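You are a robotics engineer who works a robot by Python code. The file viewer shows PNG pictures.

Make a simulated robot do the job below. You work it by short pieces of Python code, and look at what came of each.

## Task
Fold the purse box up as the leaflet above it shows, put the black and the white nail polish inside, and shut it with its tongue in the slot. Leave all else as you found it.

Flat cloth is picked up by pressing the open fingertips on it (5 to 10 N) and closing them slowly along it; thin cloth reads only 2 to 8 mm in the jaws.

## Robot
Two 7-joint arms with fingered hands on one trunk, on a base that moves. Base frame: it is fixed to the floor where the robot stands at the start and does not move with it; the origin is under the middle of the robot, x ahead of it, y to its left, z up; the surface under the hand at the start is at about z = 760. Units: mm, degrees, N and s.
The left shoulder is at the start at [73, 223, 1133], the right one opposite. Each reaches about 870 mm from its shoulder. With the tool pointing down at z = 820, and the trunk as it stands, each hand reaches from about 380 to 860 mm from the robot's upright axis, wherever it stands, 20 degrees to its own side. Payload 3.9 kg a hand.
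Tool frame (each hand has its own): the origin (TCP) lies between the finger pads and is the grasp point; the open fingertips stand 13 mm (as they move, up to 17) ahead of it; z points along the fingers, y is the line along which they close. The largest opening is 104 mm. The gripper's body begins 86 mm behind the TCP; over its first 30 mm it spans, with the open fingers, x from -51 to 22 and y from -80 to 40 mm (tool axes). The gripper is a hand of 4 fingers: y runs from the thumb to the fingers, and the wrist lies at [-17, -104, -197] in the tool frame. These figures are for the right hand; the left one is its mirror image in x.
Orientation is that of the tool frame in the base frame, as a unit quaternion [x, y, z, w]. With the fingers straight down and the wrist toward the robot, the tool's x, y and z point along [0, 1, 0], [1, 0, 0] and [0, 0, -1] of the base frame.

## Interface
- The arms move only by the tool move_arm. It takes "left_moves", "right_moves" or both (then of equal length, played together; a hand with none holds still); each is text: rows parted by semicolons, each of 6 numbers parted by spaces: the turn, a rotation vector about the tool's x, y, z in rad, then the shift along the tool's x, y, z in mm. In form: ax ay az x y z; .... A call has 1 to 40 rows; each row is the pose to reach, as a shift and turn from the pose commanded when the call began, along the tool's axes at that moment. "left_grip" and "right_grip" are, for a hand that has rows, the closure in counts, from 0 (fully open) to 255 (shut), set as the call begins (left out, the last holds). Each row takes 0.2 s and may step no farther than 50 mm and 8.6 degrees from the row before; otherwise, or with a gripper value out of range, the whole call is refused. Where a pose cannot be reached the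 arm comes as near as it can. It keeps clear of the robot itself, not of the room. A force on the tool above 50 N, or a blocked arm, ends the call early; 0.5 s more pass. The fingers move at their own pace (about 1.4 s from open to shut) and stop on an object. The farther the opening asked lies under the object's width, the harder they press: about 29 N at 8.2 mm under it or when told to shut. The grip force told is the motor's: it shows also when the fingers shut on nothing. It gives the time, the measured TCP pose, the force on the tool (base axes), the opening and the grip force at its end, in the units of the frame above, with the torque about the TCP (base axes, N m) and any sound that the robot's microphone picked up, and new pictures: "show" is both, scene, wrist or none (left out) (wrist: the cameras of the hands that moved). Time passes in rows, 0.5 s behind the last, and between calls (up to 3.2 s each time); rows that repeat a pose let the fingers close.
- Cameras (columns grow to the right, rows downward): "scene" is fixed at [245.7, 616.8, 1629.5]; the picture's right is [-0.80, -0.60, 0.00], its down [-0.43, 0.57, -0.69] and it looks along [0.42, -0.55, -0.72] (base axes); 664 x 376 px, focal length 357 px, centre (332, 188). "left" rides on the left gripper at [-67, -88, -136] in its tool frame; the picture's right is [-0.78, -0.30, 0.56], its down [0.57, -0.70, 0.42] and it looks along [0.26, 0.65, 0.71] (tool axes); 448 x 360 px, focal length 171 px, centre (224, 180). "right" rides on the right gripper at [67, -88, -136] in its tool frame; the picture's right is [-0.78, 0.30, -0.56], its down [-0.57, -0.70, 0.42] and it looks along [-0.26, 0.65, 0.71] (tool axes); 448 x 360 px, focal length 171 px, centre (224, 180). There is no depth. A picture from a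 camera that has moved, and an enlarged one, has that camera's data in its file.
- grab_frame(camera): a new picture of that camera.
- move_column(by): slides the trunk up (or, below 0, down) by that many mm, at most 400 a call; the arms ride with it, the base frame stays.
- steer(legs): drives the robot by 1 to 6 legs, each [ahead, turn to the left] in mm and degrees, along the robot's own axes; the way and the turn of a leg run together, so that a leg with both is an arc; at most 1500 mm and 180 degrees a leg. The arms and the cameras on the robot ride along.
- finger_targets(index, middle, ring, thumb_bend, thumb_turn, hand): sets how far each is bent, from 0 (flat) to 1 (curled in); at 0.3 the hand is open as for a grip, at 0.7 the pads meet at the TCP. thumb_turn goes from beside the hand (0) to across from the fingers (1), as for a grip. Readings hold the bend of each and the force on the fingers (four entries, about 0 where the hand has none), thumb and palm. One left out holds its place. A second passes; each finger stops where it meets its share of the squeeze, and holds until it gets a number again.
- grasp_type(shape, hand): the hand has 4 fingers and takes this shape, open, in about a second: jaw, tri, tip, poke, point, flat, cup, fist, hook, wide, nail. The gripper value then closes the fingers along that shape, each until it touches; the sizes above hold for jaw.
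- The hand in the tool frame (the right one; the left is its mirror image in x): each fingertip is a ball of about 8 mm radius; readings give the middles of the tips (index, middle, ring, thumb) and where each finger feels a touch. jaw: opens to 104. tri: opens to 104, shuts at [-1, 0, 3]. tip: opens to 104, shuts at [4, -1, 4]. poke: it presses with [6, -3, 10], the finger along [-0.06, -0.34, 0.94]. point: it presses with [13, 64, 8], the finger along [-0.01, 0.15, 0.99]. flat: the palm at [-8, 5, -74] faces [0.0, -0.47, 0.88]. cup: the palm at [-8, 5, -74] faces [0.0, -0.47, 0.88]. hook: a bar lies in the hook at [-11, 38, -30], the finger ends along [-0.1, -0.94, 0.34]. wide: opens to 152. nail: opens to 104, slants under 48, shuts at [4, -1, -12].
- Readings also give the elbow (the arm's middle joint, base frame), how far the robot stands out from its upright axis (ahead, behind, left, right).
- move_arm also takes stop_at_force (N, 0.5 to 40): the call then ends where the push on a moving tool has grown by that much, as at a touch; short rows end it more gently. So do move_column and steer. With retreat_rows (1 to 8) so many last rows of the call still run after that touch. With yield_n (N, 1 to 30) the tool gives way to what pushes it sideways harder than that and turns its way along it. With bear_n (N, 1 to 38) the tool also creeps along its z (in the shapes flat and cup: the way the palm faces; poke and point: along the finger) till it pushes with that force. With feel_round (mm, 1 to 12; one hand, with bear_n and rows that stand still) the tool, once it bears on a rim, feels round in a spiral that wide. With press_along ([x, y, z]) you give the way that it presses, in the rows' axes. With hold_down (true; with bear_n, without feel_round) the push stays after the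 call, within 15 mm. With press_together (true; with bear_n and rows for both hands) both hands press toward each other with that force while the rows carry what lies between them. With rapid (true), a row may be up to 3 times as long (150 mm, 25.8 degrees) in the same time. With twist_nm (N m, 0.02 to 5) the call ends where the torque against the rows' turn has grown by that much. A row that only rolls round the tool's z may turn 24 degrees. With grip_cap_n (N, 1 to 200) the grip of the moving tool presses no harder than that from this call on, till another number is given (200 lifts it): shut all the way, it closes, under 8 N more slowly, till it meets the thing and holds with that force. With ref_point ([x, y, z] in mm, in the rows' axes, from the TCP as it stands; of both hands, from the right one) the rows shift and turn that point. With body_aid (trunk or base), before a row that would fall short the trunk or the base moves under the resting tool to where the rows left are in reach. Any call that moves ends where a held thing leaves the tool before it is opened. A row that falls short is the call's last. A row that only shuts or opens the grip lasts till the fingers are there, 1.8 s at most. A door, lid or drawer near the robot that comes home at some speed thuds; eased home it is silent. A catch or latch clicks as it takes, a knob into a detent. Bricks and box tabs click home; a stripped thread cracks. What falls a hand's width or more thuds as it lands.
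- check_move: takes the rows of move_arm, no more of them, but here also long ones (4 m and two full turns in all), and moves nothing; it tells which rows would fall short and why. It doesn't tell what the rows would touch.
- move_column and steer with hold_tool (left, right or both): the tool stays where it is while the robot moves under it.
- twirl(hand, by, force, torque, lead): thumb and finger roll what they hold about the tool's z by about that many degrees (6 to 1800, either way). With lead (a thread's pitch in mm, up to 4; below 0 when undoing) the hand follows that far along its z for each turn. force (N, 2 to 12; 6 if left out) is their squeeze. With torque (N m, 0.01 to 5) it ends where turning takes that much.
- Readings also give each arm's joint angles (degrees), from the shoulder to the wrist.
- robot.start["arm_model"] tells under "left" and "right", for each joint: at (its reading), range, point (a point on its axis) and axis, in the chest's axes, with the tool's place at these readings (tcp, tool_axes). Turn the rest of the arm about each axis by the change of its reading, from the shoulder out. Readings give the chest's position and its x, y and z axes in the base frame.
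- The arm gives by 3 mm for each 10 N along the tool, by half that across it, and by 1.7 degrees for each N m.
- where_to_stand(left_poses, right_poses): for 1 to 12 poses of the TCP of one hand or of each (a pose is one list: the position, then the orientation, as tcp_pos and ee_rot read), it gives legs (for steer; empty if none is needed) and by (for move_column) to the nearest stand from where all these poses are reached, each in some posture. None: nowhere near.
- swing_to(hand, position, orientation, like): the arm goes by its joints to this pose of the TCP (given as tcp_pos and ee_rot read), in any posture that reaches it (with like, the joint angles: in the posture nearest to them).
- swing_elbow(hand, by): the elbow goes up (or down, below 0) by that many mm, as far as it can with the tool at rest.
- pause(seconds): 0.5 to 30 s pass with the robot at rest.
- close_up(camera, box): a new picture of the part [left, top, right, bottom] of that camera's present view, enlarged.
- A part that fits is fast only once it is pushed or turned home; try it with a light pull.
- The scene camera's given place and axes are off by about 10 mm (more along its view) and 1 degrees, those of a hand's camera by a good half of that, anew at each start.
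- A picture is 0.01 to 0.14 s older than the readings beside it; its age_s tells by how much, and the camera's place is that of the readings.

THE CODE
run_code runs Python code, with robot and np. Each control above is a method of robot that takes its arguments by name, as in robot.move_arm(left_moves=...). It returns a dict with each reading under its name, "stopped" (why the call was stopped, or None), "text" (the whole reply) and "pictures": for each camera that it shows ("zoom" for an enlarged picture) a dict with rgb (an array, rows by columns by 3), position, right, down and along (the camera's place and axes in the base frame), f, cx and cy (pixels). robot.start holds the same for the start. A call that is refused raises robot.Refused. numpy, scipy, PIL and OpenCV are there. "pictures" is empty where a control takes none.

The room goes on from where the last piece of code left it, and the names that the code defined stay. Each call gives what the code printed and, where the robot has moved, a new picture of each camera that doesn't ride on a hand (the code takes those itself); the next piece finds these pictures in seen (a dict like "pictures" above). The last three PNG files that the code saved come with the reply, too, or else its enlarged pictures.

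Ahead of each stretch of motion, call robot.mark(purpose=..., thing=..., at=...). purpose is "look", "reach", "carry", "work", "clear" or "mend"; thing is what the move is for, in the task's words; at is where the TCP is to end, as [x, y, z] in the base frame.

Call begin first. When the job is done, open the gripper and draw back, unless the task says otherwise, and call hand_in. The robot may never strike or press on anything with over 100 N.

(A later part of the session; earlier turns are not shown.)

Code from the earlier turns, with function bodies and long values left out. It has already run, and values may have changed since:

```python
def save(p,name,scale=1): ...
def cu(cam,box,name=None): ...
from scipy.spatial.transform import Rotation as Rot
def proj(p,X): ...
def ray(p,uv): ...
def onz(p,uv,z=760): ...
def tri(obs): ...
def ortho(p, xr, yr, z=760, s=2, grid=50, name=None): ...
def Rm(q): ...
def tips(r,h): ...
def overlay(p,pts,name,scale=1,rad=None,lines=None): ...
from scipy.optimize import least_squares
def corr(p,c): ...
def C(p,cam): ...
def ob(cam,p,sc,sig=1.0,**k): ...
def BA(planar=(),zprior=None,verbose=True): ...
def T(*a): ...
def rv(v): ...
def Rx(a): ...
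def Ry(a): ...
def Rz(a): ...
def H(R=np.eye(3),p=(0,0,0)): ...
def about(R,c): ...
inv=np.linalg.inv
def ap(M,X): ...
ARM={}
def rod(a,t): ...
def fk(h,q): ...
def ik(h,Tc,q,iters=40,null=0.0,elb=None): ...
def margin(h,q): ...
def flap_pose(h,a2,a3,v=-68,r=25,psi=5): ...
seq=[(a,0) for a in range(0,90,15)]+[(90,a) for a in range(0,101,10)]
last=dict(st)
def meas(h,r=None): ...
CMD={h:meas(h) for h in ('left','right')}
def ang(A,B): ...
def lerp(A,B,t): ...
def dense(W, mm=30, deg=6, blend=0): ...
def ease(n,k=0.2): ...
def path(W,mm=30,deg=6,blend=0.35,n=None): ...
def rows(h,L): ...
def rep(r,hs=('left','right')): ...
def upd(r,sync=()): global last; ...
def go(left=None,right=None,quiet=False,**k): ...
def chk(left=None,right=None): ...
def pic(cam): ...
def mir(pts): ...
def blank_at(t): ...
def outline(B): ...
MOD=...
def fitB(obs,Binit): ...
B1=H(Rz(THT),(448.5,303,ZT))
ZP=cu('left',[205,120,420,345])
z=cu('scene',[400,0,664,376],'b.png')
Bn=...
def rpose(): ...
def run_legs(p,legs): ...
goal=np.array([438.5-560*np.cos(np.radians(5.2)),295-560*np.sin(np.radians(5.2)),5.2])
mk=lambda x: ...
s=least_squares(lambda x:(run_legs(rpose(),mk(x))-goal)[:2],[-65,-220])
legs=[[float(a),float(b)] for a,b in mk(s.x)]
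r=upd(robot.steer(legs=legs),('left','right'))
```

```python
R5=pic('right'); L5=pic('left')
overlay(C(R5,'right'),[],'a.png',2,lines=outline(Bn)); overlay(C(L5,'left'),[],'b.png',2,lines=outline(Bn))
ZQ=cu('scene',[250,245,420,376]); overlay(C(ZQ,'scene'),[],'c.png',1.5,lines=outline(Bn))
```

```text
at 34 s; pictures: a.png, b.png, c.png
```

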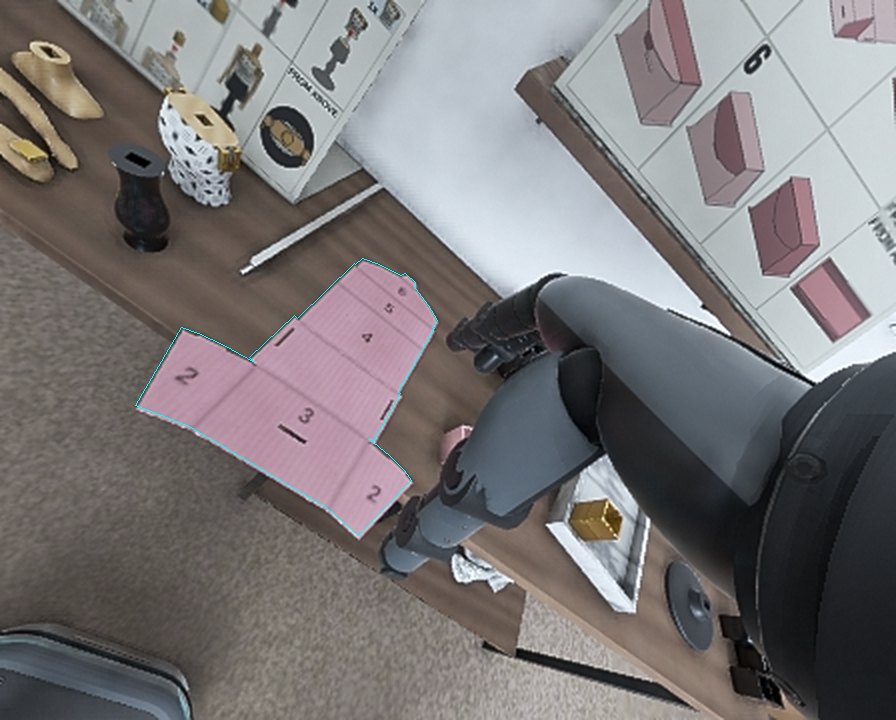

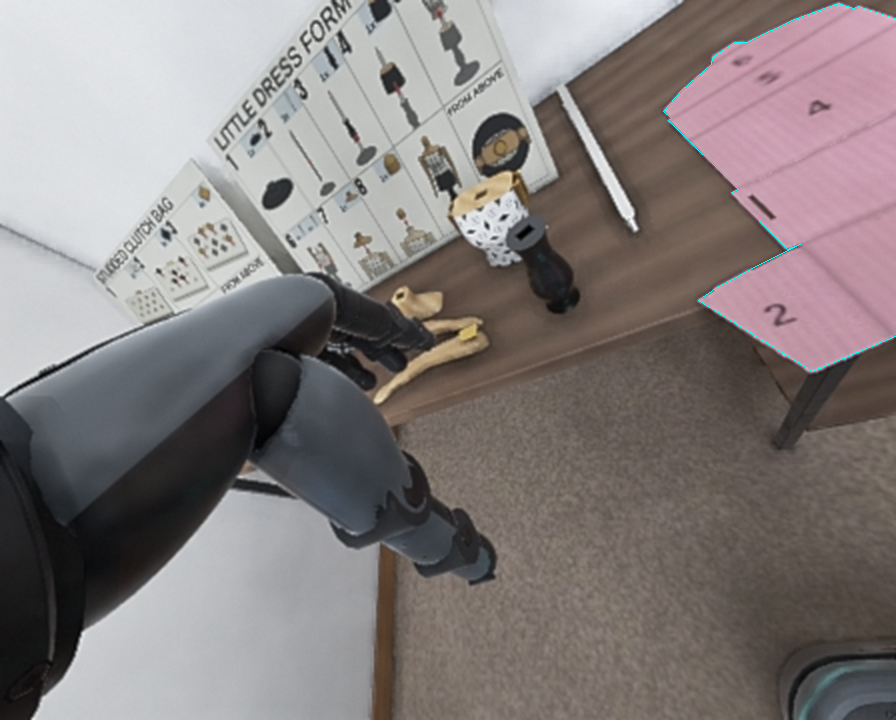

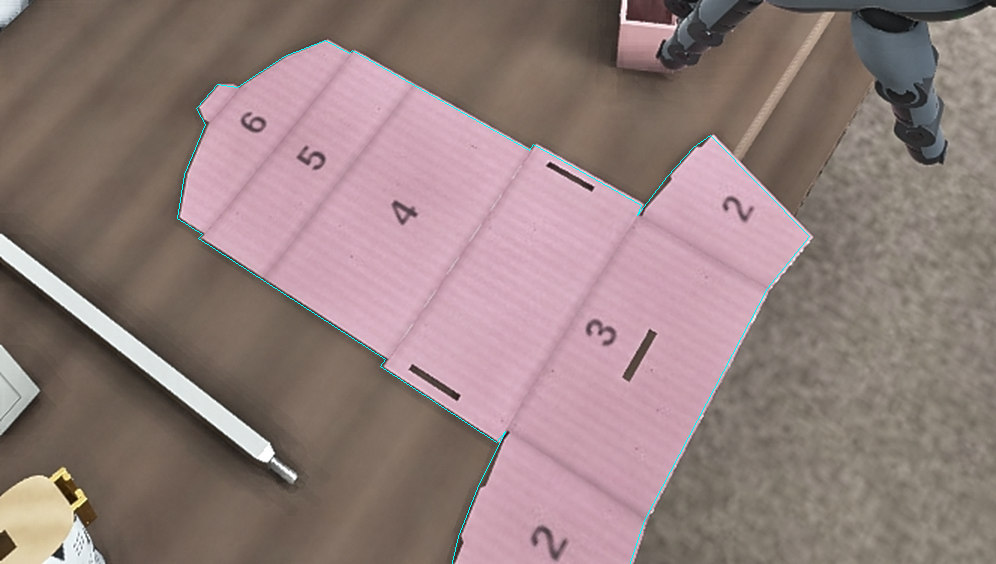

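```python
BX=Bn.copy(); BX[2,3]=761.0   # mid-plane of the card
def FP(h,a2,a3,B=None,**k):
    kk=dict(v=-55,r=23,psi=5); kk.update(k); return (BX if B is None else B)@flap_pose(h,a2,a3,**kk)
def back(Tm,d): return Tm@H(p=(0,0,-d))
def chest(): return H(np.array(last['chest axes']).T,last['chest position'])
LL={}
for h in ('left','right'):
    pre=back(FP(h,0,0),75); w=H(p=(0,0,40))@back(FP(h,0,0),125)
    LL[h]=[lerp(CMD[h],w,t) for t in np.linspace(0,1,9)[1:]]+[pre,FP(h,0,0)]+[FP(h,a,0) for a in (15,30,45,60,75,90)]+[FP(h,90,a) for a in range(10,101,10)]
r=chk(left=LL['left'],right=LL['right']); print({k:v for k,v in r.items() if k!='text'})
for h in ('left','right'):
    q=np.array(last[h+'_joint angles']); print(h, (chest()@fk(h,q)[0])[:3,3]-meas(h)[:3,3])
    for Tm in LL[h]:
        q,e,pts=ik(h,inv(chest())@Tm,q); print(np.round(q).astype(int),round(e,1),ap(chest(),pts[3]))
```

```text
left hand would fall short: row 1, 2, 3, 4, 5, 6, 7, 8, 9, 10, 11, 12, 13, 14, 15, 16, 17, 18, 19, 20 (row 1: the arm would meet the robot's body; short by 9.0 mm and 4.0 degrees; another posture of the arm reaches the last pose; with body_aid the robot looks for a place from which the rows are in reach)
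right hand would fall short: row 5, 6, 7, 8, 9, 10, 11, 12, 13, 14, 15, 16, 17, 18, 19, 20, 21, 22, 23, 24, 25, 26 (row 5: the arm would meet the robot's body; short by 15.0 mm and 6.0 degrees; another posture of the arm reaches the last pose; with body_aid the robot looks for a place from which the rows are in reach)
left fingertips at the last pose, as now bent (base frame): [[457.0, 313.0, 811.0], [479.0, 314.0, 804.0], [503.0, 316.0, 802.0], [458.0, 433.0, 810.0]]
right fingertips at the last pose, as now bent (base frame): [[459.0, 280.0, 811.0], [481.0, 283.0, 804.0], [505.0, 285.0, 802.0], [482.0, 162.0, 810.0]]
{'stopped': None, 'left hand would fall short': "row 1, 2, 3, 4, 5, 6, 7, 8, 9, 10, 11, 12, 13, 14, 15, 16, 17, 18, 19, 20 (row 1: the arm would meet the robot's body; short by 9.0 mm and 4.0 degrees; another posture of the arm reaches the last pose; with body_aid the robot looks for a place from which the rows are in reach)", 'right hand would fall short': "row 5, 6, 7, 8, 9, 10, 11, 12, 13, 14, 15, 16, 17, 18, 19, 20, 21, 22, 23, 24, 25, 26 (row 5: the arm would meet the robot's body; short by 15.0 mm and 6.0 degrees; another posture of the arm reaches the last pose; with body_aid the robot looks for a place from which the rows are in reach)", 'left fingertips at the last pose, as now bent (base frame)': [[457.0, 313.0, 811.0], [479.0, 314.0, 804.0], [503.0, 316.0, 802.0], [458.0, 433.0, 810.0]], 'right fingertips at the last pose, as now bent (base frame)': [[459.0, 280.0, 811.0], [481.0, 283.0, 804.0], [505.0, 285.0, 802.0], [482.0, 162.0, 810.0]], 'pictures': {}}
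left [-0.7  0.5 -0. ]
[-11   8  -8 144  -7 -88  18] 35.0 [-115.6  500.6  846.6]
[-28   4 -17 144 -17 -64  18] 63.0 [-195.1  462.1  865.1]
[-42   3 -24 144 -27 -36  22] 14.3 [-254.4  434.9  898.7]
[-52  -5 -26 137 -35  -9  23] 0.0 [-277.8  382.1  930.7]
[-57 -13 -26 128 -37  16  19] 0.0 [-272.   337.   949.8]
[-56 -17 -24 117 -33  36  13] 0.0 [-258.7  324.4  946.9]
[-51 -17 -21 105 -29  54   7] 0.0 [-241.4  331.   929.1]
[-42 -17 -18  92 -25  70   1] 0.0 [-216.6  346.7  904.7]
[-28 -17 -12  77 -21  72  -2] 0.0 [-161.6  362.5  875.1]
[-14 -18  -8  68 -18  68  -4] 0.0 [-99.9 373.9 860.2]
[-16 -15  -9  73 -26  64 -10] 0.0 [-114.3  386.7  857.3]
[-18 -12 -10  79 -34  58 -15] 0.0 [-128.9  399.3  855.8]
[-20  -8 -12  85 -43  51 -18] 0.0 [-142.7  412.6  855.2]
[-22  -4 -14  91 -52  43 -21] 0.0 [-154.8  428.3  855.2]
[-22   0 -17  96 -62  35 -21] 0.0 [-163.4  449.9  855.1]
[-21   8 -21 100 -74  24 -16] 0.0 [-164.8  485.7  855.2]
[ -8  32 -30 106 -94   9  34] 0.0 [-117.7  606.3  879.2]
[  -8   24  -19  110 -121   31   64] 0.0 [-109.9  577.9  865. ]
[  -3   20  -14  111 -129   47   77] 0.0 [-81.2 566.  859. ]
[   4   19  -12  109 -130   59   87] 0.0 [-41.9 564.3 860.7]
[  12   18  -10  103 -130   70   94] 0.0 [ -0.  563.5 868.9]
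[  20   17   -9   95 -128   79   99] 0.0 [ 40.4 560.7 882.4]
[  27   16   -8   85 -126   86  102] 0.0 [ 78.  555.1 900.3]
[  35   15   -8   73 -124   92  104] 0.0 [112.7 546.8 922.4]
[  43   14   -7   58 -123   96  105] 0.0 [145.8 535.8 950.3]
[  53   12   -5   38 -123   98  103] 0.0 [180.1 520.5 990.5]
right [-0.6 -0.7  0.1]
[  63   65  -47  135 -133   91 -104] 0.0 [ 218.5 -152.4 1127.8]
[  58   68  -53  144 -151   90  -95] 13.7 [ 205.5 -165.7 1117.1]
[  92   64  -98  144 -164   95  -65] 76.4 [ 238.4 -114.4 1214.7]
[ 113   29 -127  144 -164  112  -28] 0.0 [ 267.    67.4 1263.1]
[ 121  -15 -140  129 -134  115   12] 3.3 [ 180.5  259.1 1209.5]
[ 109  -23 -147  116 -124  115   20] 101.0 [ 175.5  268.1 1143.6]
[  94  -23 -147  102 -120  115   22] 261.3 [ 183.4  250.6 1084.1]
[  77  -23 -147   86 -123  115   21] 421.0 [ 173.3  229.5 1020.9]
[  72  -23 -147   83 -146  115    6] 422.9 [ 167.2  223.6 1004.4]
[  73  -12 -147   76 -164  115   -6] 297.2 [ 206.3  183.7 1009.5]
[  79  -15 -147   86 -164  115  -17] 337.2 [ 204.1  204.1 1031.5]
[  85  -19 -147   94 -164  115  -28] 355.3 [ 197.1  225.6 1054.7]
[  91  -22 -147  102 -164  115  -38] 345.9 [ 187.4  244.4 1076.5]
[  97  -23 -147  107 -164  115  -49] 299.7 [ 183.1  254.8 1097.7]
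[ 103  -23 -147  111 -164  115  -61] 241.8 [ 180.8  261.2 1119.3]
[ 109  -23 -147  115 -164  106  -72] 203.7 [ 175.7  267.9 1142.9]
[ 118  -23 -147  120 -164   97  -61] 187.0 [ 163.7  276.7 1176.1]
[ 126  -23 -147  124 -164   88  -48] 186.5 [ 147.7  283.7 1205.6]
[ 133  -23 -147  126 -164   80  -34] 213.6 [ 131.5  288.5 1227.9]
[ 138  -23 -147  128 -164   75  -18] 269.6 [ 119.2  291.2 1241.8]
[ 140  -23 -147  129 -164   72    0] 349.3 [ 112.5  292.4 1248.5]
[ 140  -23 -147  129 -164   74   21] 452.6 [ 111.5  292.6 1249.4]
[ 138  -23 -147  128 -164   83   47] 596.3 [ 118.5  291.3 1242.5]
[ 130  -23 -147  124 -164   97   75] 766.7 [ 139.2  286.5 1218.1]
[ 120  -23 -147  117 -164  106   92] 875.5 [ 160.1  278.6 1183.8]
[ 111  -23 -147  111 -164  111  103] 939.0 [ 173.5  269.9 1150.4]
at 36 s; pictures: scene
```

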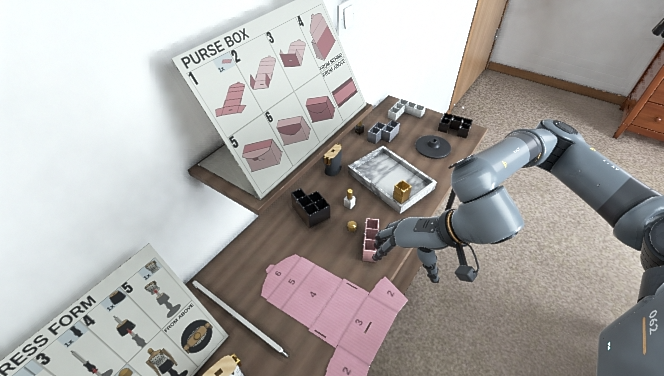

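```python
def handpts(h,w=104):
    s=1 if h=='right' else -1; o=w/2+8; P_=[]
    for x0,x1 in ((13,12),(-11,-11),(-33,-35)):
        k=np.array([x0,38,-78.]); m=np.array([x0,min(66,42+o*0.35),-42.]); t=np.array([x1,o,3.])
        P_+=[(k,12),((k+m)/2,11),(m,11),((m+t)/2,10),(t,9)]
    k=np.array([8,-35,-95.]);t=np.array([0,-o,1.]);m=np.array([3,-28-o*0.45,-48.])
    P_+=[(k,22),((k+m)/2,17),(m,13),((m+t)/2,11),(t,9)]
    P_+=[(np.array([x,y,z]),r) for x,y,z,r in ((0,10,-95,25),(-28,10,-95,24),(-14,-20,-115,37),(-17,-50,-130,40),(-17,-75,-160,48),(-17,-104,-197,58),(67,-88,-136,22),(50,-90,-160,12))]
    return np.array([p*[s,1,1] for p,r in P_]),np.array([r for p,r in P_],float)
def boxd(X,c,half,yaw=0):
    d=np.abs((X-np.array(c))@Rz(yaw))-np.array(half); return np.linalg.norm(np.maximum(d,0),axis=-1)+np.minimum(d.max(-1),0)
ENV={'table':((648,150,750),(228,1200,10),2.5),'wall':((968,0,1000),(100,2000,1000),2.5),'shelf':((760,127,1071),(104,228,9),2.6),'leaflet':((770,127,1200),(95,215,125),2.6),
 'pink':((524,86,788),(20,57,28),30),'pinkT':((492,67,788),(20,20,28),30),'blackorg':((742,92,791),(58,38,31),-20),'stand':((465,540,815),(24,24,55),0),'torso':((560,600,810),(30,50,52),0),'leaf2':((750,740,900),(100,225,140),2.5),'rod':((672,467,765),(168,6,5),2),
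 'tray':((635,-195,775),(125,90,15),-11),'cup':((545,-130,800),(22,22,40),-15),'torso2':((805,-105,810),(25,42,50),0),'greyorg':((770,-385,788),(42,70,28),0)}
def clear(h,Tm,w=104,skip=(),extra={}):
    p,r=handpts(h,w);X=ap(Tm,p);o={}
    for n,(c,hf,yw) in {**ENV,**extra}.items():
        if n not in skip: o[n]=(boxd(X,c,hf,yw)-r).min()
    return o
def minclear(h,Ts,w=104,skip=(),extra={},top=3):
    o={}
    for Tm in Ts:
        for n,v in clear(h,Tm,w,skip,extra).items(): o[n]=min(o.get(n,1e9),v)
    return [(n,round(v)) for n,v in sorted(o.items(),key=lambda x:x[1])[:top]]
def handgap(Tl,Tr,wl=104,wr=104):
    a,ra=handpts('left',wl);b,rb=handpts('right',wr)
    return (np.linalg.norm(ap(Tl,a)[:,None]-ap(Tr,b)[None],axis=-1)-ra[:,None]-rb[None]).min()
def family(h,Tm,q,n=14,step=8):
    Tc=inv(chest())@Tm; q,e,_=ik(h,Tc,q,null=0.3); out=[q]
    for sg in (1,-1):
        qq=q.copy();prev=None
        for i in range(n):
            Tq,pts,axs=fk(h,qq);J=np.concatenate([np.cross(axs,Tq[:3,3]-pts).T/300,axs.T]);nv=np.linalg.svd(J)[2][-1]
            nv*=np.sign(nv@prev) if prev is not None else sg*np.sign(nv[2]); prev=nv
            qq,e,_=ik(h,Tc,qq+nv*step*1.5)
            if e>1: break
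            out=out+[qq] if sg>0 else [qq]+out
    return out
flapbox={'flaps':(ap(BX,(-50,0,0)),(46,148,1),5.2)}
for h in ('left','right'):
    pre=back(FP(h,0,0),75); q0=np.array(last[h+'_joint angles'])
    for q in family(h,pre,[-15,15,-40,80,25,66,-28],n=4):
        Ts=[chest()@fk(h,q0+(q-q0)*t)[0] for t in np.linspace(0,1,25)]
        print(h,np.round(q).astype(int),'elbow',fk(h,q)[1][3],minclear(h,Ts,extra=flapbox),'minz',round(min(t[2,3] for t in Ts)))
    print(np.array([t[:3,3] for t in Ts[::3]]))
print(handgap(FP('left',0,0),FP('right',0,0),30,30),handgap(FP('left',90,100),FP('right',90,100),30,30))
```

```text
left [  2  34 -70  93  58  86 -50] elbow [  90.6  359.9 -255.6] [('flaps', -7), ('table', 32), ('stand', 42)] minz 761
left [ -3  31 -64  92  52  81 -47] elbow [  65.3  347.5 -262.6] [('flaps', -9), ('table', 21), ('stand', 35)] minz 761
left [ -8  27 -58  91  46  77 -43] elbow [  41.9  331.4 -268.3] [('flaps', -9), ('table', 11), ('stand', 26)] minz 761
left [-12  23 -52  90  39  74 -39] elbow [  21.3  312.2 -272.6] [('flaps', -10), ('table', 3), ('stand', 17)] minz 761
left [-16  18 -47  89  32  71 -35] elbow [   3.8  290.5 -275.4] [('flaps', -13), ('table', -3), ('stand', 8)] minz 761
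left [-19  13 -42  87  24  70 -30] elbow [ -10.3  267.2 -276.6] [('flaps', -13), ('table', -4), ('stand', -3)] minz 761
left [-22   8 -37  85  17  68 -25] elbow [ -20.8  243.  -276.4] [('stand', -14), ('flaps', -11), ('table', -3)] minz 761
left [-24   3 -32  84   9  68 -20] elbow [ -27.8  218.3 -274.9] [('stand', -20), ('flaps', -11), ('table', -2)] minz 761
left [-26  -2 -27  82   1  68 -15] elbow [ -31.5  193.6 -272.1] [('stand', -23), ('flaps', -6), ('table', 0)] minz 761
[[285.2 592.4 919.5]
 [347.1 575.9 885.5]
 [394.2 552.8 852.3]
 [424.5 524.9 822.4]
 [436.7 494.3 797.4]
 [429.9 463.4 778.7]
 [404.2 434.2 766.7]
 [360.4 408.4 761.1]
 [299.8 387.4 761. ]]
right [ -1  35 -68  95  58  88 -52] elbow [  75.4 -366.7 -252.7] [('flaps', 5), ('table', 67), ('pink', 116)] minz 761
right [ -6  32 -62  94  52  83 -49] elbow [  50.1 -353.2 -259.2] [('flaps', 5), ('table', 66), ('pink', 116)] minz 761
right [-11  28 -56  93  46  79 -45] elbow [  26.9 -335.9 -264.6] [('flaps', 6), ('table', 64), ('pink', 116)] minz 761
right [-15  23 -50  92  40  76 -41] elbow [   6.5 -315.6 -268.7] [('flaps', 6), ('table', 63), ('pink', 116)] minz 761
right [-19  19 -45  90  33  73 -37] elbow [ -10.6 -292.8 -271.3] [('flaps', 7), ('table', 62), ('pink', 117)] minz 761
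right [-22  14 -40  89  25  71 -32] elbow [ -24.1 -268.4 -272.4] [('flaps', 8), ('table', 60), ('pink', 117)] minz 761
right [-24   8 -35  87  18  70 -27] elbow [ -33.9 -243.  -272.2] [('flaps', 8), ('table', 58), ('pink', 116)] minz 761
right [-27   3 -30  86  10  69 -22] elbow [ -40.  -217.3 -270.6] [('flaps', 9), ('table', 57), ('pink', 116)] minz 761
right [-28  -2 -26  84   2  69 -17] elbow [ -42.7 -191.9 -267.9] [('flaps', 9), ('table', 55), ('pink', 114)] minz 761
[[ 360.8  234.3 1005.1]
 [ 282.8  282.1  955.4]
 [ 218.1  322.7  954.4]
 [ 190.4  349.4  983.2]
 [ 207.   355.7 1012.6]
 [ 256.1  337.6 1013.9]
 [ 311.   296.4  969.7]
 [ 340.3  239.5  880. ]
 [ 318.7  179.2  761. ]]
42.21627248306915 27.900000000000006
at 36 s; pictures: none, as the robot has not moved
```

```python
def pq(Tm): return Tm[:3,3].tolist()+Rot.from_matrix(Tm[:3,:3]).as_quat().tolist()
def wts(left=None,right=None):
    a={}
    if left: a['left_poses']=[pq(t) for t in left]
    if right: a['right_poses']=[pq(t) for t in right]
    r=robot.where_to_stand(**a); print(r['text']); return r
K={h:[back(FP(h,0,0),75),FP(h,0,0),FP(h,45,0),FP(h,90,0),FP(h,90,50),FP(h,90,100)] for h in ('left','right')}
wts(K['left'],K['right'])
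cands={}
for h in ('left','right'):
    s=1 if h=='left' else -1; q0=np.array(last[h+'_joint angles']); res=[]
    for bk in (75,100,125):
      for out in (0,40,80):
        for up_ in (0,40,80):
          for pit in (0,20):
            Tm=H(p=Rz(5.2)@np.array([0,s*out,up_]))@back(FP(h,0,0),bk)@H(Rx(-pit))
            q,e,pts=ik(h,inv(chest())@Tm,[-8,30,-58,93,46,78,-43])
            Ts=[chest()@fk(h,q0+(q-q0)*t)[0] for t in np.linspace(0,1,15)]
            mc=minclear(h,Ts,extra=flapbox,top=1)[0]
            res.append((bk+out*.6+up_*.6+pit,bk,out,up_,pit,mc,np.round(q).astype(int).tolist(),Tm))
    res=sorted([x for x in res if x[5][1]>=28],key=lambda x:x[0]); cands[h]=res
    for x in res[:6]: print(h,x[1:7],x[7][:3,2])
```

```text
legs: [[150.0, 0.0]]
by: 0.0
left (75, 0, 80, 0, ('flaps', 29), [-13, 34, -55, 111, 48, 67, -51]) [1. 0. 0.]
left (75, 40, 80, 0, ('flaps', 29), [-14, 39, -52, 113, 50, 69, -47]) [1. 0. 0.]
left (100, 0, 80, 0, ('flaps', 40), [-16, 35, -56, 113, 46, 69, -52]) [1. 0. 0.]
left (100, 0, 80, 20, ('flaps', 29), [-5, 28, -59, 92, 35, 92, -44]) [0.9 0.  0.3]
left (100, 40, 80, 0, ('flaps', 39), [-17, 41, -53, 115, 48, 71, -48]) [1. 0. 0.]
left (125, 0, 80, 0, ('stand', 46), [-19, 37, -57, 115, 44, 71, -52]) [1. 0. 0.]
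right (75, 0, 40, 0, ('flaps', 29), [-13, 32, -55, 104, 48, 75, -49]) [1.  0.2 0. ]
right (75, 0, 80, 0, ('flaps', 29), [-16, 35, -53, 113, 49, 70, -53]) [1.  0.2 0. ]
right (75, 40, 40, 0, ('flaps', 29), [-15, 37, -52, 105, 49, 76, -46]) [1.  0.2 0. ]
right (100, 0, 40, 0, ('flaps', 52), [-16, 33, -56, 105, 46, 77, -50]) [1.  0.2 0. ]
right (125, 0, 0, 0, ('flaps', 40), [-16, 31, -59, 97, 44, 83, -47]) [1.  0.2 0. ]
right (75, 40, 80, 0, ('flaps', 29), [-18, 40, -50, 115, 50, 71, -49]) [1.  0.2 0. ]
at 38 s; pictures: scene
```

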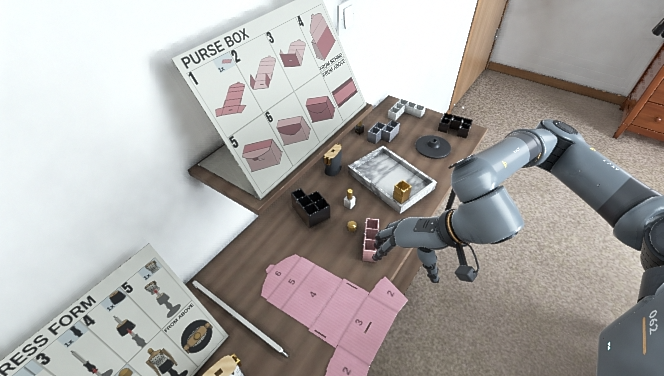

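```python
def wq(h,Tm):
    r=robot.where_to_stand(**{h+'_poses':[pq(Tm)]}); return r['text'].replace('\n',' ')
for h in ('left','right'):
    for i,Tm in enumerate(K[h]): print(h,i,wq(h,Tm))
for bk in (100,125): print(bk,wq('left',H(p=(0,0,80))@back(FP('left',0,0),bk)),wq('right',H(p=(0,0,40))@back(FP('right',0,0),bk)))
```

```text
left 0 legs: [] by: 0.0
left 1 legs: [] by: -100.0
left 2 legs: [] by: 0.0
left 3 legs: [] by: 0.0
left 4 legs: [] by: 0.0
left 5 legs: [[150.0, 0.0]] by: 0.0
right 0 legs: [] by: 0.0
right 1 legs: [] by: -100.0
right 2 legs: [] by: 0.0
right 3 legs: [] by: 0.0
right 4 legs: [] by: 0.0
right 5 legs: [[75.0, 0.0]] by: 0.0
100 legs: [] by: 0.0 legs: [] by: 0.0
125 legs: [] by: 0.0 legs: [] by: 0.0
at 41 s; pictures: scene
```

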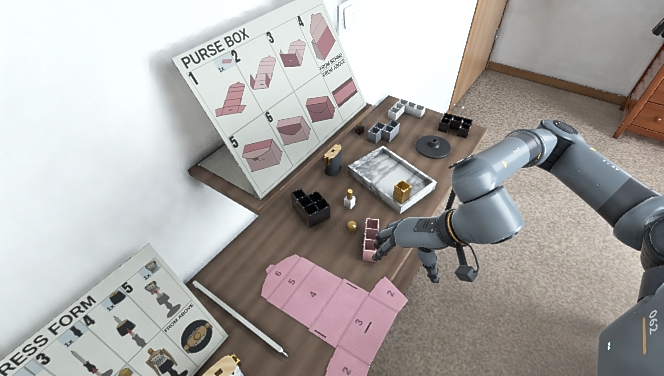

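```python
def swing(h,Tm,q):
    r=robot.swing_to(hand=h,position=Tm[:3,3].tolist(),orientation=Rot.from_matrix(Tm[:3,:3]).as_quat().tolist(),like=[float(x) for x in q])
    upd(r); CMD[h]=Tm.copy(); rep(r,(h,))
    if r['stopped'] or np.linalg.norm(meas(h)[:3,3]-Tm[:3,3])>10: CMD[h]=meas(h)
    return r
TR=H(p=(0,0,40))@back(FP('right',0,0),100); TL=H(p=(0,0,80))@back(FP('left',0,0),105)
qR=ik('right',inv(chest())@TR,[-8,30,-58,93,46,78,-43])[0]; qL=ik('left',inv(chest())@TL,[-8,30,-58,93,46,78,-43])[0]
q0=np.array(last['right_joint angles'])
g=min(handgap(meas('left'),chest()@fk('right',q0+(qR-q0)*t)[0]) for t in np.linspace(0,1,20)); print('gap',g)
if g>40:
    robot.mark(purpose='reach',thing='right side flap (2) of the purse box',at=FP('right',0,0)[:3,3].tolist())
    swing('right',TR,qR)
    robot.mark(purpose='reach',thing='left side flap (2) of the purse box',at=FP('left',0,0)[:3,3].tolist())
    swing('left',TL,qL)
```

```text
gap 172.00633783463113
Traceback (most recent call last):
  File "code35", line 13, in <module>
    swing('right',TR,qR)
    ~~~~~^^^^^^^^^^^^^^^
  File "code35", line 3, in swing
    r=robot.swing_to(hand=h,position=Tm[:3,3].tolist(),orientation=Rot.from_matrix(Tm[:3,:3]).as_quat().tolist(),like=[float(x) for x in q])
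Refused: it found no way there; nothing moved
at 41 s; pictures: scene
```

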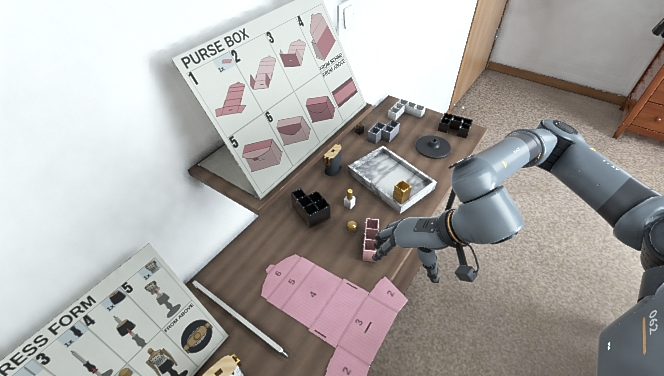

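```python
from scipy.optimize import minimize
def jpath(h,q0,q1,n=12,wline=1.0,w=104,extra={},clr=30,skip=(),init=None):
    rg=ARM[h]['rng'];Cc=chest()
    Q0=np.array([q0+(q1-q0)*t for t in np.linspace(0,1,n+1)]) if init is None else init
    def f(x):
        Q=np.vstack([q0,x.reshape(-1,7),q1]); F=[fk(h,q) for q in Q]; Ts=[Cc@a[0] for a in F]
        p=np.array([t[:3,3] for t in Ts])
        res=[np.diff(Q,axis=0).ravel()/12,np.diff(Q,2,axis=0).ravel()/6,np.diff(p,axis=0).ravel()/25*wline]
        res.append(np.array([ang(Ts[i],Ts[i+1]) for i in range(n)])/10)
        res.append(np.array([[max(0,clr-v)/4 for v in clear(h,t,w,skip,extra).values()] for t in Ts[1:-1]]).ravel())
        res.append((np.maximum(0,12-np.minimum(Q-rg[:,0],rg[:,1]-Q))/3).ravel())
        return np.concatenate(res)
    s=least_squares(f,Q0[1:-1].ravel(),max_nfev=15)
    Q=np.vstack([q0,s.x.reshape(-1,7),q1]); return Q,[Cc@fk(h,q)[0] for q in Q]
JP={}
for h in ('left','right'):
    pre=back(FP(h,0,0),80); q1=ik(h,inv(chest())@pre,[-8,28,-58,93,46,78,-43])[0]
    Q,Ts=jpath(h,np.array(last[h+'_joint angles']),q1,n=10,extra=flapbox,clr=25,w=70); Ts[0]=CMD[h]; Ts[-1]=pre; JP[h]=Ts
    for q,t in zip(Q,Ts): print(np.round(q).astype(int),t[:3,3])
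    print(minclear(h,Ts,70,extra=flapbox))
print(min(handgap(a,b) for a,b in zip(JP['left'],JP['right'])))
FOLD={h:[FP(h,0,0)]+[FP(h,a,0) for a in (15,30,45,60,75,90)]+[FP(h,90,a) for a in range(10,101,10)] for h in JP}
r=chk(left=JP['left'][1:]+FOLD['left'],right=JP['right'][1:]+FOLD['right'])
```

```text
[   2   15    0  141    4 -108   21] [285.9 591.9 919.5]
[ -3  15  -2 136   7 -89  17] [325.2 583.2 875.8]
[-10  15  -4 133  11 -70  12] [347.1 566.9 847.3]
[-17  17  -7 131  15 -51   6] [356.2 546.7 828.2]
[-22  18 -10 129  19 -31   0] [358.2 524.9 812.5]
[-26  21 -15 124  23 -12  -7] [355.3 502.1 798.9]
[-27  23 -21 119  27   7 -15] [348.5 478.9 787. ]
[-26  25 -28 113  32  26 -22] [338.6 455.6 776.8]
[-22  26 -37 106  37  44 -29] [326.8 430.9 770.4]
[-16  27 -47  99  42  61 -36] [312.5 407.3 765. ]
[ -8  28 -58  92  46  78 -44] [294.8 387.4 761. ]
[('flaps', 25), ('stand', 32), ('table', 55)]
[  67   61  -44  122 -119   94 -112] [ 361.4  235.  1005. ]
[  61   60  -42  112 -103   95 -105] [345.  227.9 982.6]
[ 54  59 -42 103 -88  96 -99] [328.9 222.7 965.3]
[ 46  58 -42  94 -72  96 -92] [314.9 218.1 949.8]
[ 37  56 -44  88 -56  96 -86] [304.3 213.7 934.3]
[ 27  54 -47  84 -40  95 -79] [297.4 209.  917.7]
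[ 17  50 -50  83 -24  93 -72] [294.4 203.7 898.4]
[  8  45 -53  83  -7  91 -65] [294.8 197.5 871.3]
[  0  40 -56  85  11  89 -59] [297.6 190.6 838.9]
[ -7  34 -57  89  28  85 -52] [302.8 183.8 801.3]
[-11  29 -57  93  46  80 -46] [313.7 178.3 761. ]
[('table', 24), ('flaps', 25), ('pinkT', 45)]
56.161191322694464
right hand would fall short: row 7, 8, 9, 10, 11, 12, 13, 14, 15, 16, 17, 18, 19, 20, 21, 22, 23, 24, 25, 26, 27 (row 7: the arm would meet the robot's body; short by 12.0 mm and 142.0 degrees; another posture of the arm reaches the last pose; with body_aid the robot looks for a place from which the rows are in reach)
left fingertips at the last pose, as now bent (base frame): [[457.0, 313.0, 811.0], [479.0, 314.0, 804.0], [503.0, 316.0, 802.0], [458.0, 433.0, 810.0]]
right fingertips at the last pose, as now bent (base frame): [[459.0, 280.0, 811.0], [481.0, 283.0, 804.0], [505.0, 285.0, 802.0], [482.0, 162.0, 810.0]]
at 44 s; pictures: scene
```

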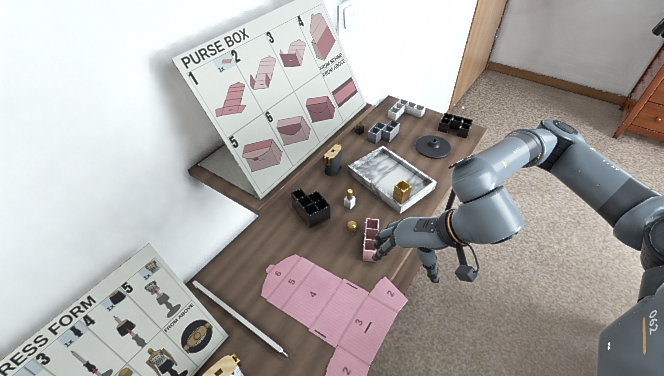

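```python
def rows(h,L):
    Ti=inv(CMD[h]);o=[];prev=np.zeros(3)
    for Tt in L:
        D=Ti@Tt; w=Rot.from_matrix(D[:3,:3]).as_rotvec(); n=np.linalg.norm(w)
        if n>1e-6:
            w2=w*(n-2*np.pi)/n
            if np.linalg.norm(w2-prev)<np.linalg.norm(w-prev): w=w2
        prev=w
        o.append(' '.join('%.5f'%v for v in w)+' '+' '.join('%.2f'%v for v in D[:3,3]))
    return '; '.join(o)
print(rows('right',JP['right'][1:]+FOLD['right']).replace('; ','\n'))
r=chk(left=JP['left'][1:]+FOLD['left'],right=JP['right'][1:]+FOLD['right'])
```

```text
0.37842 0.19192 0.21860 -5.00 -17.18 22.39
0.77088 0.37050 0.45242 -8.09 -33.89 39.62
1.17978 0.52782 0.68855 -10.87 -48.37 55.16
1.60550 0.65887 0.91545 -13.90 -59.50 70.61
2.05343 0.75731 1.11855 -17.67 -66.93 87.19
2.53589 0.81258 1.27483 -22.55 -70.59 106.47
3.07496 0.80601 1.34702 -28.82 -71.11 133.58
3.65794 0.69853 1.25892 -36.10 -69.18 166.00
4.24966 0.42231 0.89957 -43.48 -65.04 203.50
4.71050 -0.11223 0.11829 -50.40 -54.92 243.85
4.71050 -0.11223 0.11829 -46.49 24.98 243.98
4.62811 0.50225 0.73152 -45.70 25.02 238.02
4.36127 1.08121 1.30002 -43.40 25.12 232.48
3.94856 1.58043 1.78126 -39.74 25.27 227.72
3.44382 1.97551 2.15339 -34.97 25.45 224.07
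2.89876 2.26194 2.41438 -29.43 25.67 221.78
2.35285 2.44861 2.57513 -23.48 25.90 221.01
2.23824 2.33001 2.92565 -23.65 30.74 211.81
2.08201 2.16818 3.27852 -23.88 37.10 203.60
1.88002 1.95877 3.62422 -24.17 44.79 196.62
1.62956 1.69898 3.95020 -24.50 53.58 191.08
1.33053 1.38867 4.24120 -24.86 63.19 187.15
0.98648 1.03150 4.48029 -25.25 73.34 184.95
0.60549 0.63584 4.65093 -25.65 83.71 184.54
0.20010 0.21472 4.73971 -26.04 94.00 185.95
-0.21375 -0.21533 4.73908 -26.43 103.89 189.12
-0.61888 -0.63643 4.64905 -26.79 113.08 193.96
every row is in reach
left fingertips at the last pose, as now bent (base frame): [[457.0, 313.0, 811.0], [479.0, 314.0, 804.0], [503.0, 316.0, 802.0], [458.0, 433.0, 810.0]]
right fingertips at the last pose, as now bent (base frame): [[459.0, 280.0, 811.0], [481.0, 283.0, 804.0], [505.0, 285.0, 802.0], [482.0, 162.0, 810.0]]
at 46 s; pictures: scene
```

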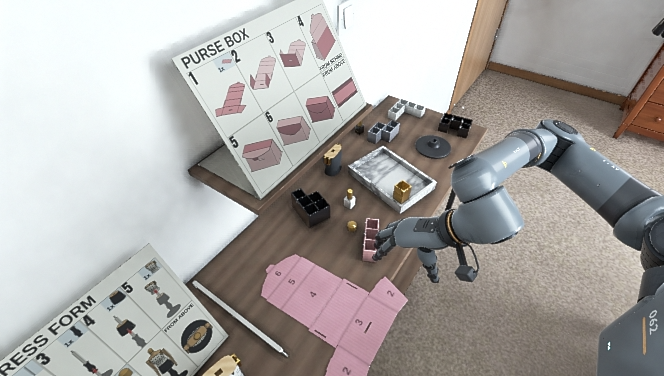

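```python
from scipy.interpolate import CubicSpline
from scipy.spatial.transform import RotationSpline
def smooth(Ts,n,k=0.12,mm=30,deg=6):
    t=np.arange(len(Ts)); ps=CubicSpline(t,np.array([x[:3,3] for x in Ts]),bc_type='natural'); rs=RotationSpline(t,Rot.from_matrix(np.array([x[:3,:3] for x in Ts])))
    tt=np.linspace(0,len(Ts)-1,300); D=[H(r,p) for r,p in zip(rs(tt).as_matrix(),ps(tt))]
    c=np.array([0]+[max(np.linalg.norm(D[i+1][:3,3]-D[i][:3,3])/mm,ang(D[i],D[i+1])/deg) for i in range(299)]).cumsum()
    u=np.interp(ease(n,k)*c[-1],c,tt); return [H(r,p) for r,p in zip(rs(u).as_matrix(),ps(u))]
def steps(h,L):
    L=[CMD[h]]+list(L); return max(ang(a,b) for a,b in zip(L,L[1:])),max(np.linalg.norm(a[:3,3]-b[:3,3]) for a,b in zip(L,L[1:]))
PR=smooth(JP['right'],40,0.08); PL=smooth(JP['left'],40,0.25)
print(steps('right',PR),steps('left',PL),min(handgap(a,b,50,50) for a,b in zip(PL,PR)),minclear('right',PR,50,extra=flapbox),minclear('left',PL,50,extra=flapbox))
robot.mark(purpose='reach',thing='side flaps (2) of the purse box',at=FP('right',0,0)[:3,3].tolist())
try:
    r=go(left=PL,right=PR,left_grip=145,right_grip=145,show='wrist')
    overlay(C(r['pictures']['left'],'left'),[],'a.png',2,lines=outline(Bn)); overlay(C(r['pictures']['right'],'right'),[],'b.png',2,lines=outline(Bn))
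except robot.Refused as e: print('refused',e)
```

```text
(np.float64(7.7489774308123085), np.float64(11.749106273874991)) (np.float64(3.4559863946180505), np.float64(13.02163575227999)) 56.161191322694364 [('flaps', 10), ('table', 17), ('pink', 35)] [('flaps', 13), ('stand', 41), ('table', 50)]
t 54.3 stopped: None {}
  left pos [295.1 387.6 761.1] dcmd [0.3 0.2 0.1] dang 0.2 F [0.1, 0.6, 0.2] T [-0.01, -0.02, 0.0] w 44.2 gf 0.0 ff [0.1, 0.0, 0.0, 0.0, 0.0, 0.1] q [-21, 13, -41, 88, 22, 69, -29]
  right pos [312.8 175.7 760.6] dcmd [-0.9 -2.6 -0.4] dang 0.2 F [0.1, 0.5, -0.1] T [0.0, 0.01, -0.02] w 44.4 gf 0.1 ff [0.1, 0.1, 0.0, 0.0, 0.1, 0.0] q [-23, 14, -40, 90, 25, 71, -32]
  | left joints allow a turn about the tool's z of: [300.0, -90.0] | right joints allow a turn about the tool's z of: [100.0, -300.0]
at 54 s; pictures: scene, a.png, b.png
```

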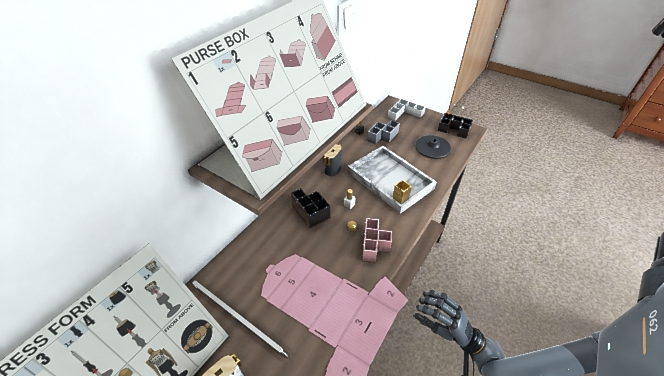

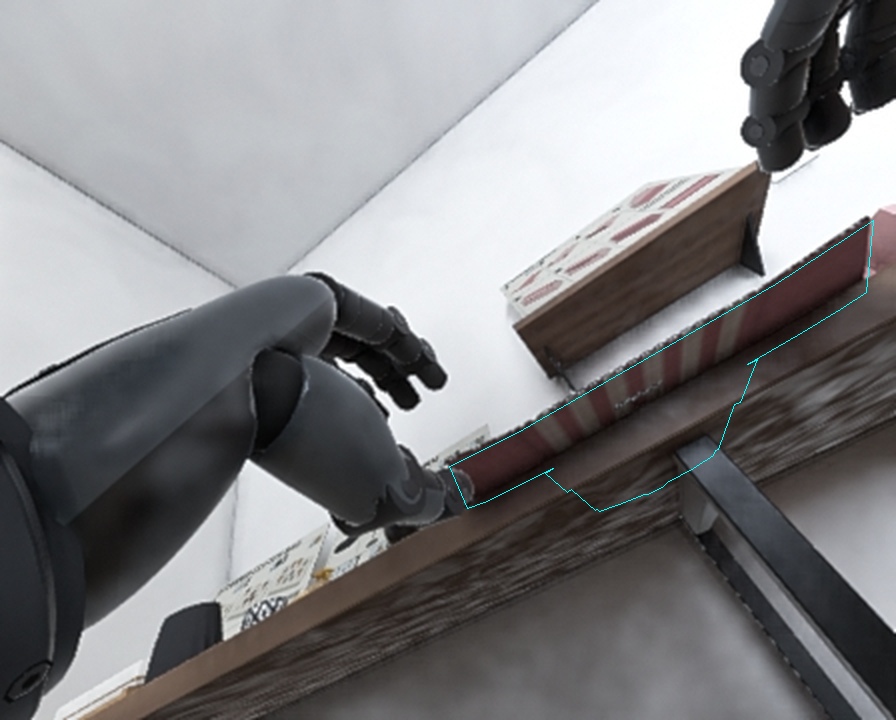

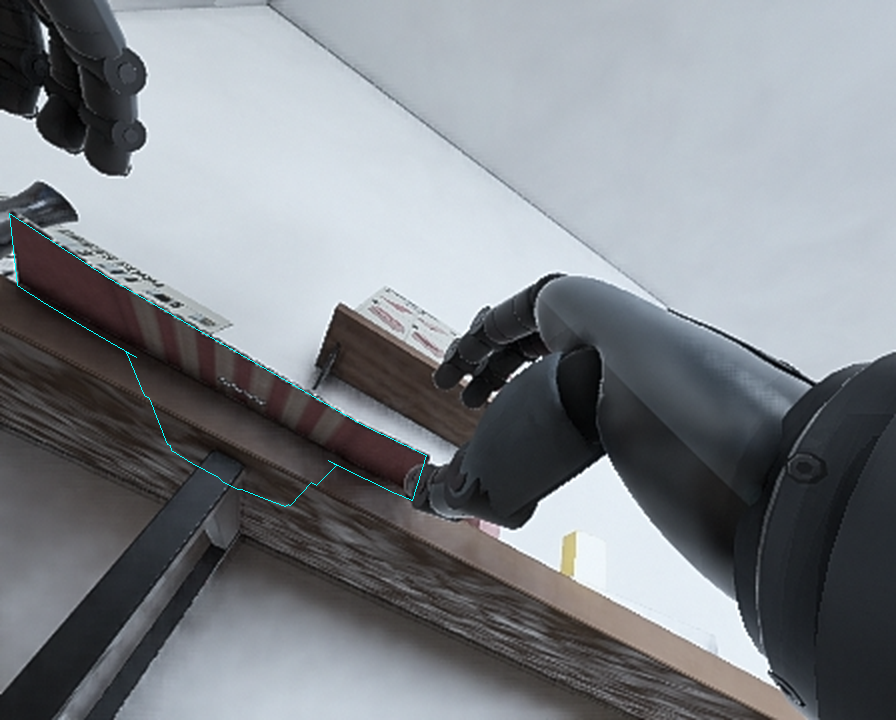

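```python
print(last['left_fingertips'],last['right_fingertips'])
ZU=cu('left',[330,60,448,190]); overlay(C(ZU,'left'),[ap(Bn,MOD[n]+(0,)) for n in ('fRot','cRt','fRob')],'a.png',2)
ZV=cu('right',[0,70,110,190]); overlay(C(ZV,'right'),[ap(Bn,MOD[n]+(0,)) for n in ('fLot','cLt','fLob')],'b.png',2)
ZW=cu('scene',[250,245,470,376]); overlay(C(ZW,'scene'),tips(last,'right'),'c.png',1.5,8,lines=outline(Bn))
```

```text
[[-10.2, 30.2, 3.8], [11.0, 29.7, 4.6], [31.9, 29.8, 0.5], [1.2, -30.6, 2.6]] [[9.9, 30.7, 4.5], [-11.0, 30.0, 4.1], [-31.7, 31.1, 1.7], [0.7, -30.7, 3.6]]
at 54 s; pictures: a.png, b.png, c.png
```

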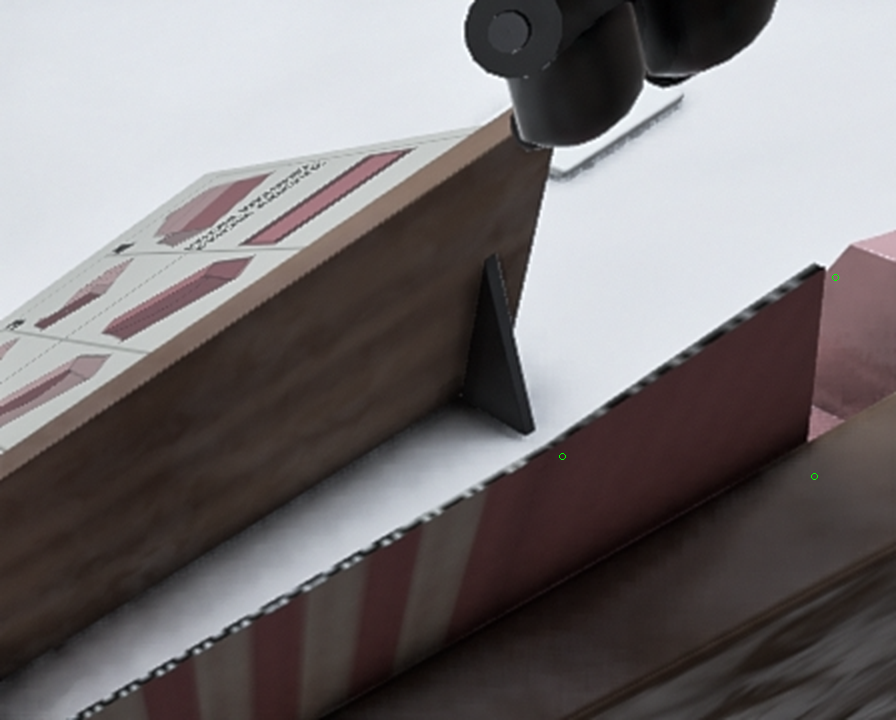

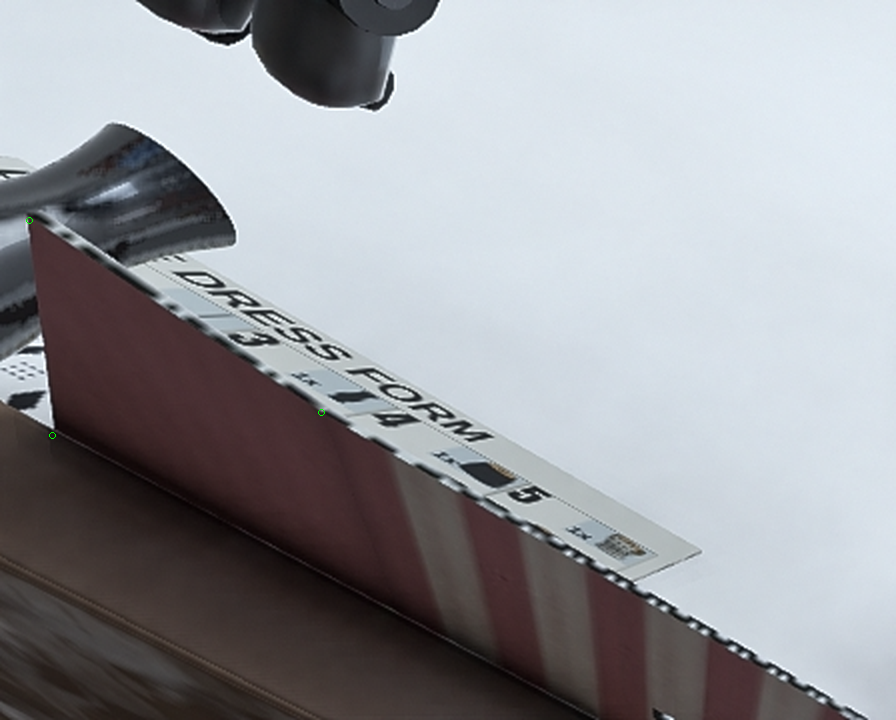

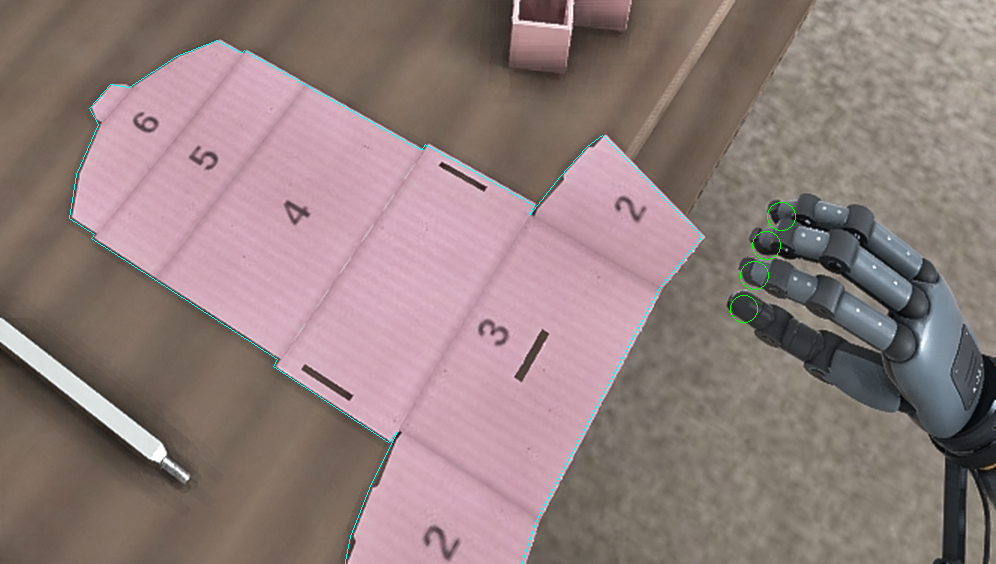

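```python
BX[2,3]=761.2
robot.mark(purpose='reach',thing='side flaps (2) of the purse box',at=FP('right',0,0)[:3,3].tolist())
r=go(left=path([CMD['left'],FP('left',0,0)],mm=16),right=path([CMD['right'],FP('right',0,0)],mm=16))
r=go(left=[CMD['left']]*5,right=[CMD['right']]*5,left_grip=255,right_grip=255,grip_cap_n=12,show='wrist')
print(ap(inv(BX),tips(last,'left')),ap(inv(BX),tips(last,'right')))
print(r['text'])
overlay(C(r['pictures']['left'],'left'),[],'a.png',2,lines=outline(Bn)); overlay(C(r['pictures']['right'],'right'),[],'b.png',2,lines=outline(Bn))
ZW=cu('scene',[250,245,470,376]); overlay(C(ZW,'scene'),tips(last,'right'),'c.png',1.5,8,lines=outline(Bn))
```

```text
t 56.1 stopped: None {}
  left pos [373.6 386.7 760.9] dcmd [-1.2 -1.  -0.3] dang 0.1 F [0.1, -0.5, 0.0] T [0.01, -0.03, 0.0] w 44.2 gf 0.0 ff [0.1, 0.1, 0.0, 0.0, 0.0, 0.0] q [-6, 13, -43, 80, 33, 68, -33]
  right pos [391.7 190.4 760.6] dcmd [-0.8 -2.1 -0.6] dang 0.3 F [-0.1, -0.1, 0.4] T [-0.02, -0.01, 0.01] w 44.4 gf 0.0 ff [0.1, 0.1, 0.0, 0.0, 0.1, 0.0] q [-10, 12, -39, 82, 32, 68, -33]
  | left joints allow a turn about the tool's z of: [310.0, -100.0] | right joints allow a turn about the tool's z of: [90.0, -310.0]
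t 59.0 stopped: None {}
  left pos [373.7 386.8 761. ] dcmd [-1.1 -0.9 -0.2] dang 0.4 F [1.2, -0.5, 1.1] T [0.02, -0.04, -0.03] w 0.1 gf 12.4 ff [7.1, 2.0, 2.4, 0.1, 10.9, 0.0] q [-6, 13, -43, 80, 33, 68, -33]
  right pos [392.  190.6 760.9] dcmd [-0.5 -1.9 -0.3] dang 0.4 F [1.1, 0.5, 1.2] T [-0.03, -0.03, 0.03] w 0.0 gf 12.0 ff [6.8, 4.0, 1.4, 0.0, 10.6, 0.0] q [-10, 12, -39, 82, 32, 68, -33]
  | left joints allow a turn about the tool's z of: [310.0, -100.0] | right joints allow a turn about the tool's z of: [90.0, -310.0]
[[-53.6  89.5   4.2]
 [-51.7 108.    4.4]
 [-53.1 127.3   5.1]
 [-52.9  97.   -8.9]] [[ -51.6  -92.     4.8]
 [ -50.4 -110.7    4.4]
 [ -52.7 -129.9    6. ]
 [ -52.3  -99.3  -10. ]]
time_s: 59.0
left_tcp_pos: [373.7, 386.8, 761.0]
left_ee_rot: [0.502, 0.499, 0.5, 0.499]
left_wrist_force: [1.2, -0.5, 1.1]
left_mean force: [0.19, -0.22, 0.28]
left_ft_torque: [0.02, -0.04, -0.03]
left_grip_width: 0.1
left_gripper_force: 12.4
left_shape: jaw
left_bend: [0.7, 0.71, 0.71, 0.7, 1.0]
left_finger forces: [7.1, 2.0, 2.4, 0.1, 10.9, 0.0]
left_fingertips: [[-7.4, 4.4, 3.2], [11.2, 4.6, 3.4], [30.2, 5.2, 0.2], [0.0, -8.7, 3.3]]
left_touch: [[-7.0, -0.9, 4.1], [11.0, -0.8, 4.2], [30.2, -0.7, 1.6], [-0.1, -2.7, 2.0]]
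left_joint angles: [-6.4, 12.8, -43.1, 79.7, 33.3, 67.7, -32.6]
left_elbow: [-99.7, 516.0, 846.4]
right_tcp_pos: [392.0, 190.6, 760.9]
right_ee_rot: [0.453, 0.545, 0.54, 0.454]
right_wrist_force: [1.1, 0.5, 1.2]
right_mean force: [0.15, 0.03, 0.63]
right_ft_torque: [-0.03, -0.03, 0.03]
right_grip_width: 0.0
right_gripper_force: 12.0
right_shape: jaw
right_bend: [0.7, 0.71, 0.71, 0.7, 1.0]
right_finger forces: [6.8, 4.0, 1.4, 0.0, 10.6, 0.0]
right_fingertips: [[7.4, 5.2, 4.7], [-11.3, 4.7, 4.2], [-30.3, 6.1, 0.3], [0.3, -9.7, 3.4]]
right_touch: [[7.3, -0.4, 4.0], [-10.7, 0.4, 3.9], [-29.9, -0.8, 0.0], [0.1, -2.9, 2.1]]
right_joint angles: [-10.1, 12.5, -39.2, 81.8, 32.2, 68.1, -33.1]
right_elbow: [-43.6, -18.6, 845.2]
left joints allow a turn about the tool's z of: [310.0, -100.0]
right joints allow a turn about the tool's z of: [90.0, -310.0]
trunk travel left (down, up): [-586.0, 354.0]
robot x, y, heading: [-118.6, 241.0, 7.5]
stands out: [524.0, 237.0, 344.0, 342.0]
chest position: [-119.2, 240.9, 1133.3]
chest axes: [[0.9915, 0.1302, 0.0001], [-0.1302, 0.9915, 0.0], [-0.0001, 0.0, 1.0]]
at 59 s; pictures: scene, a.png, b.png, c.png
```

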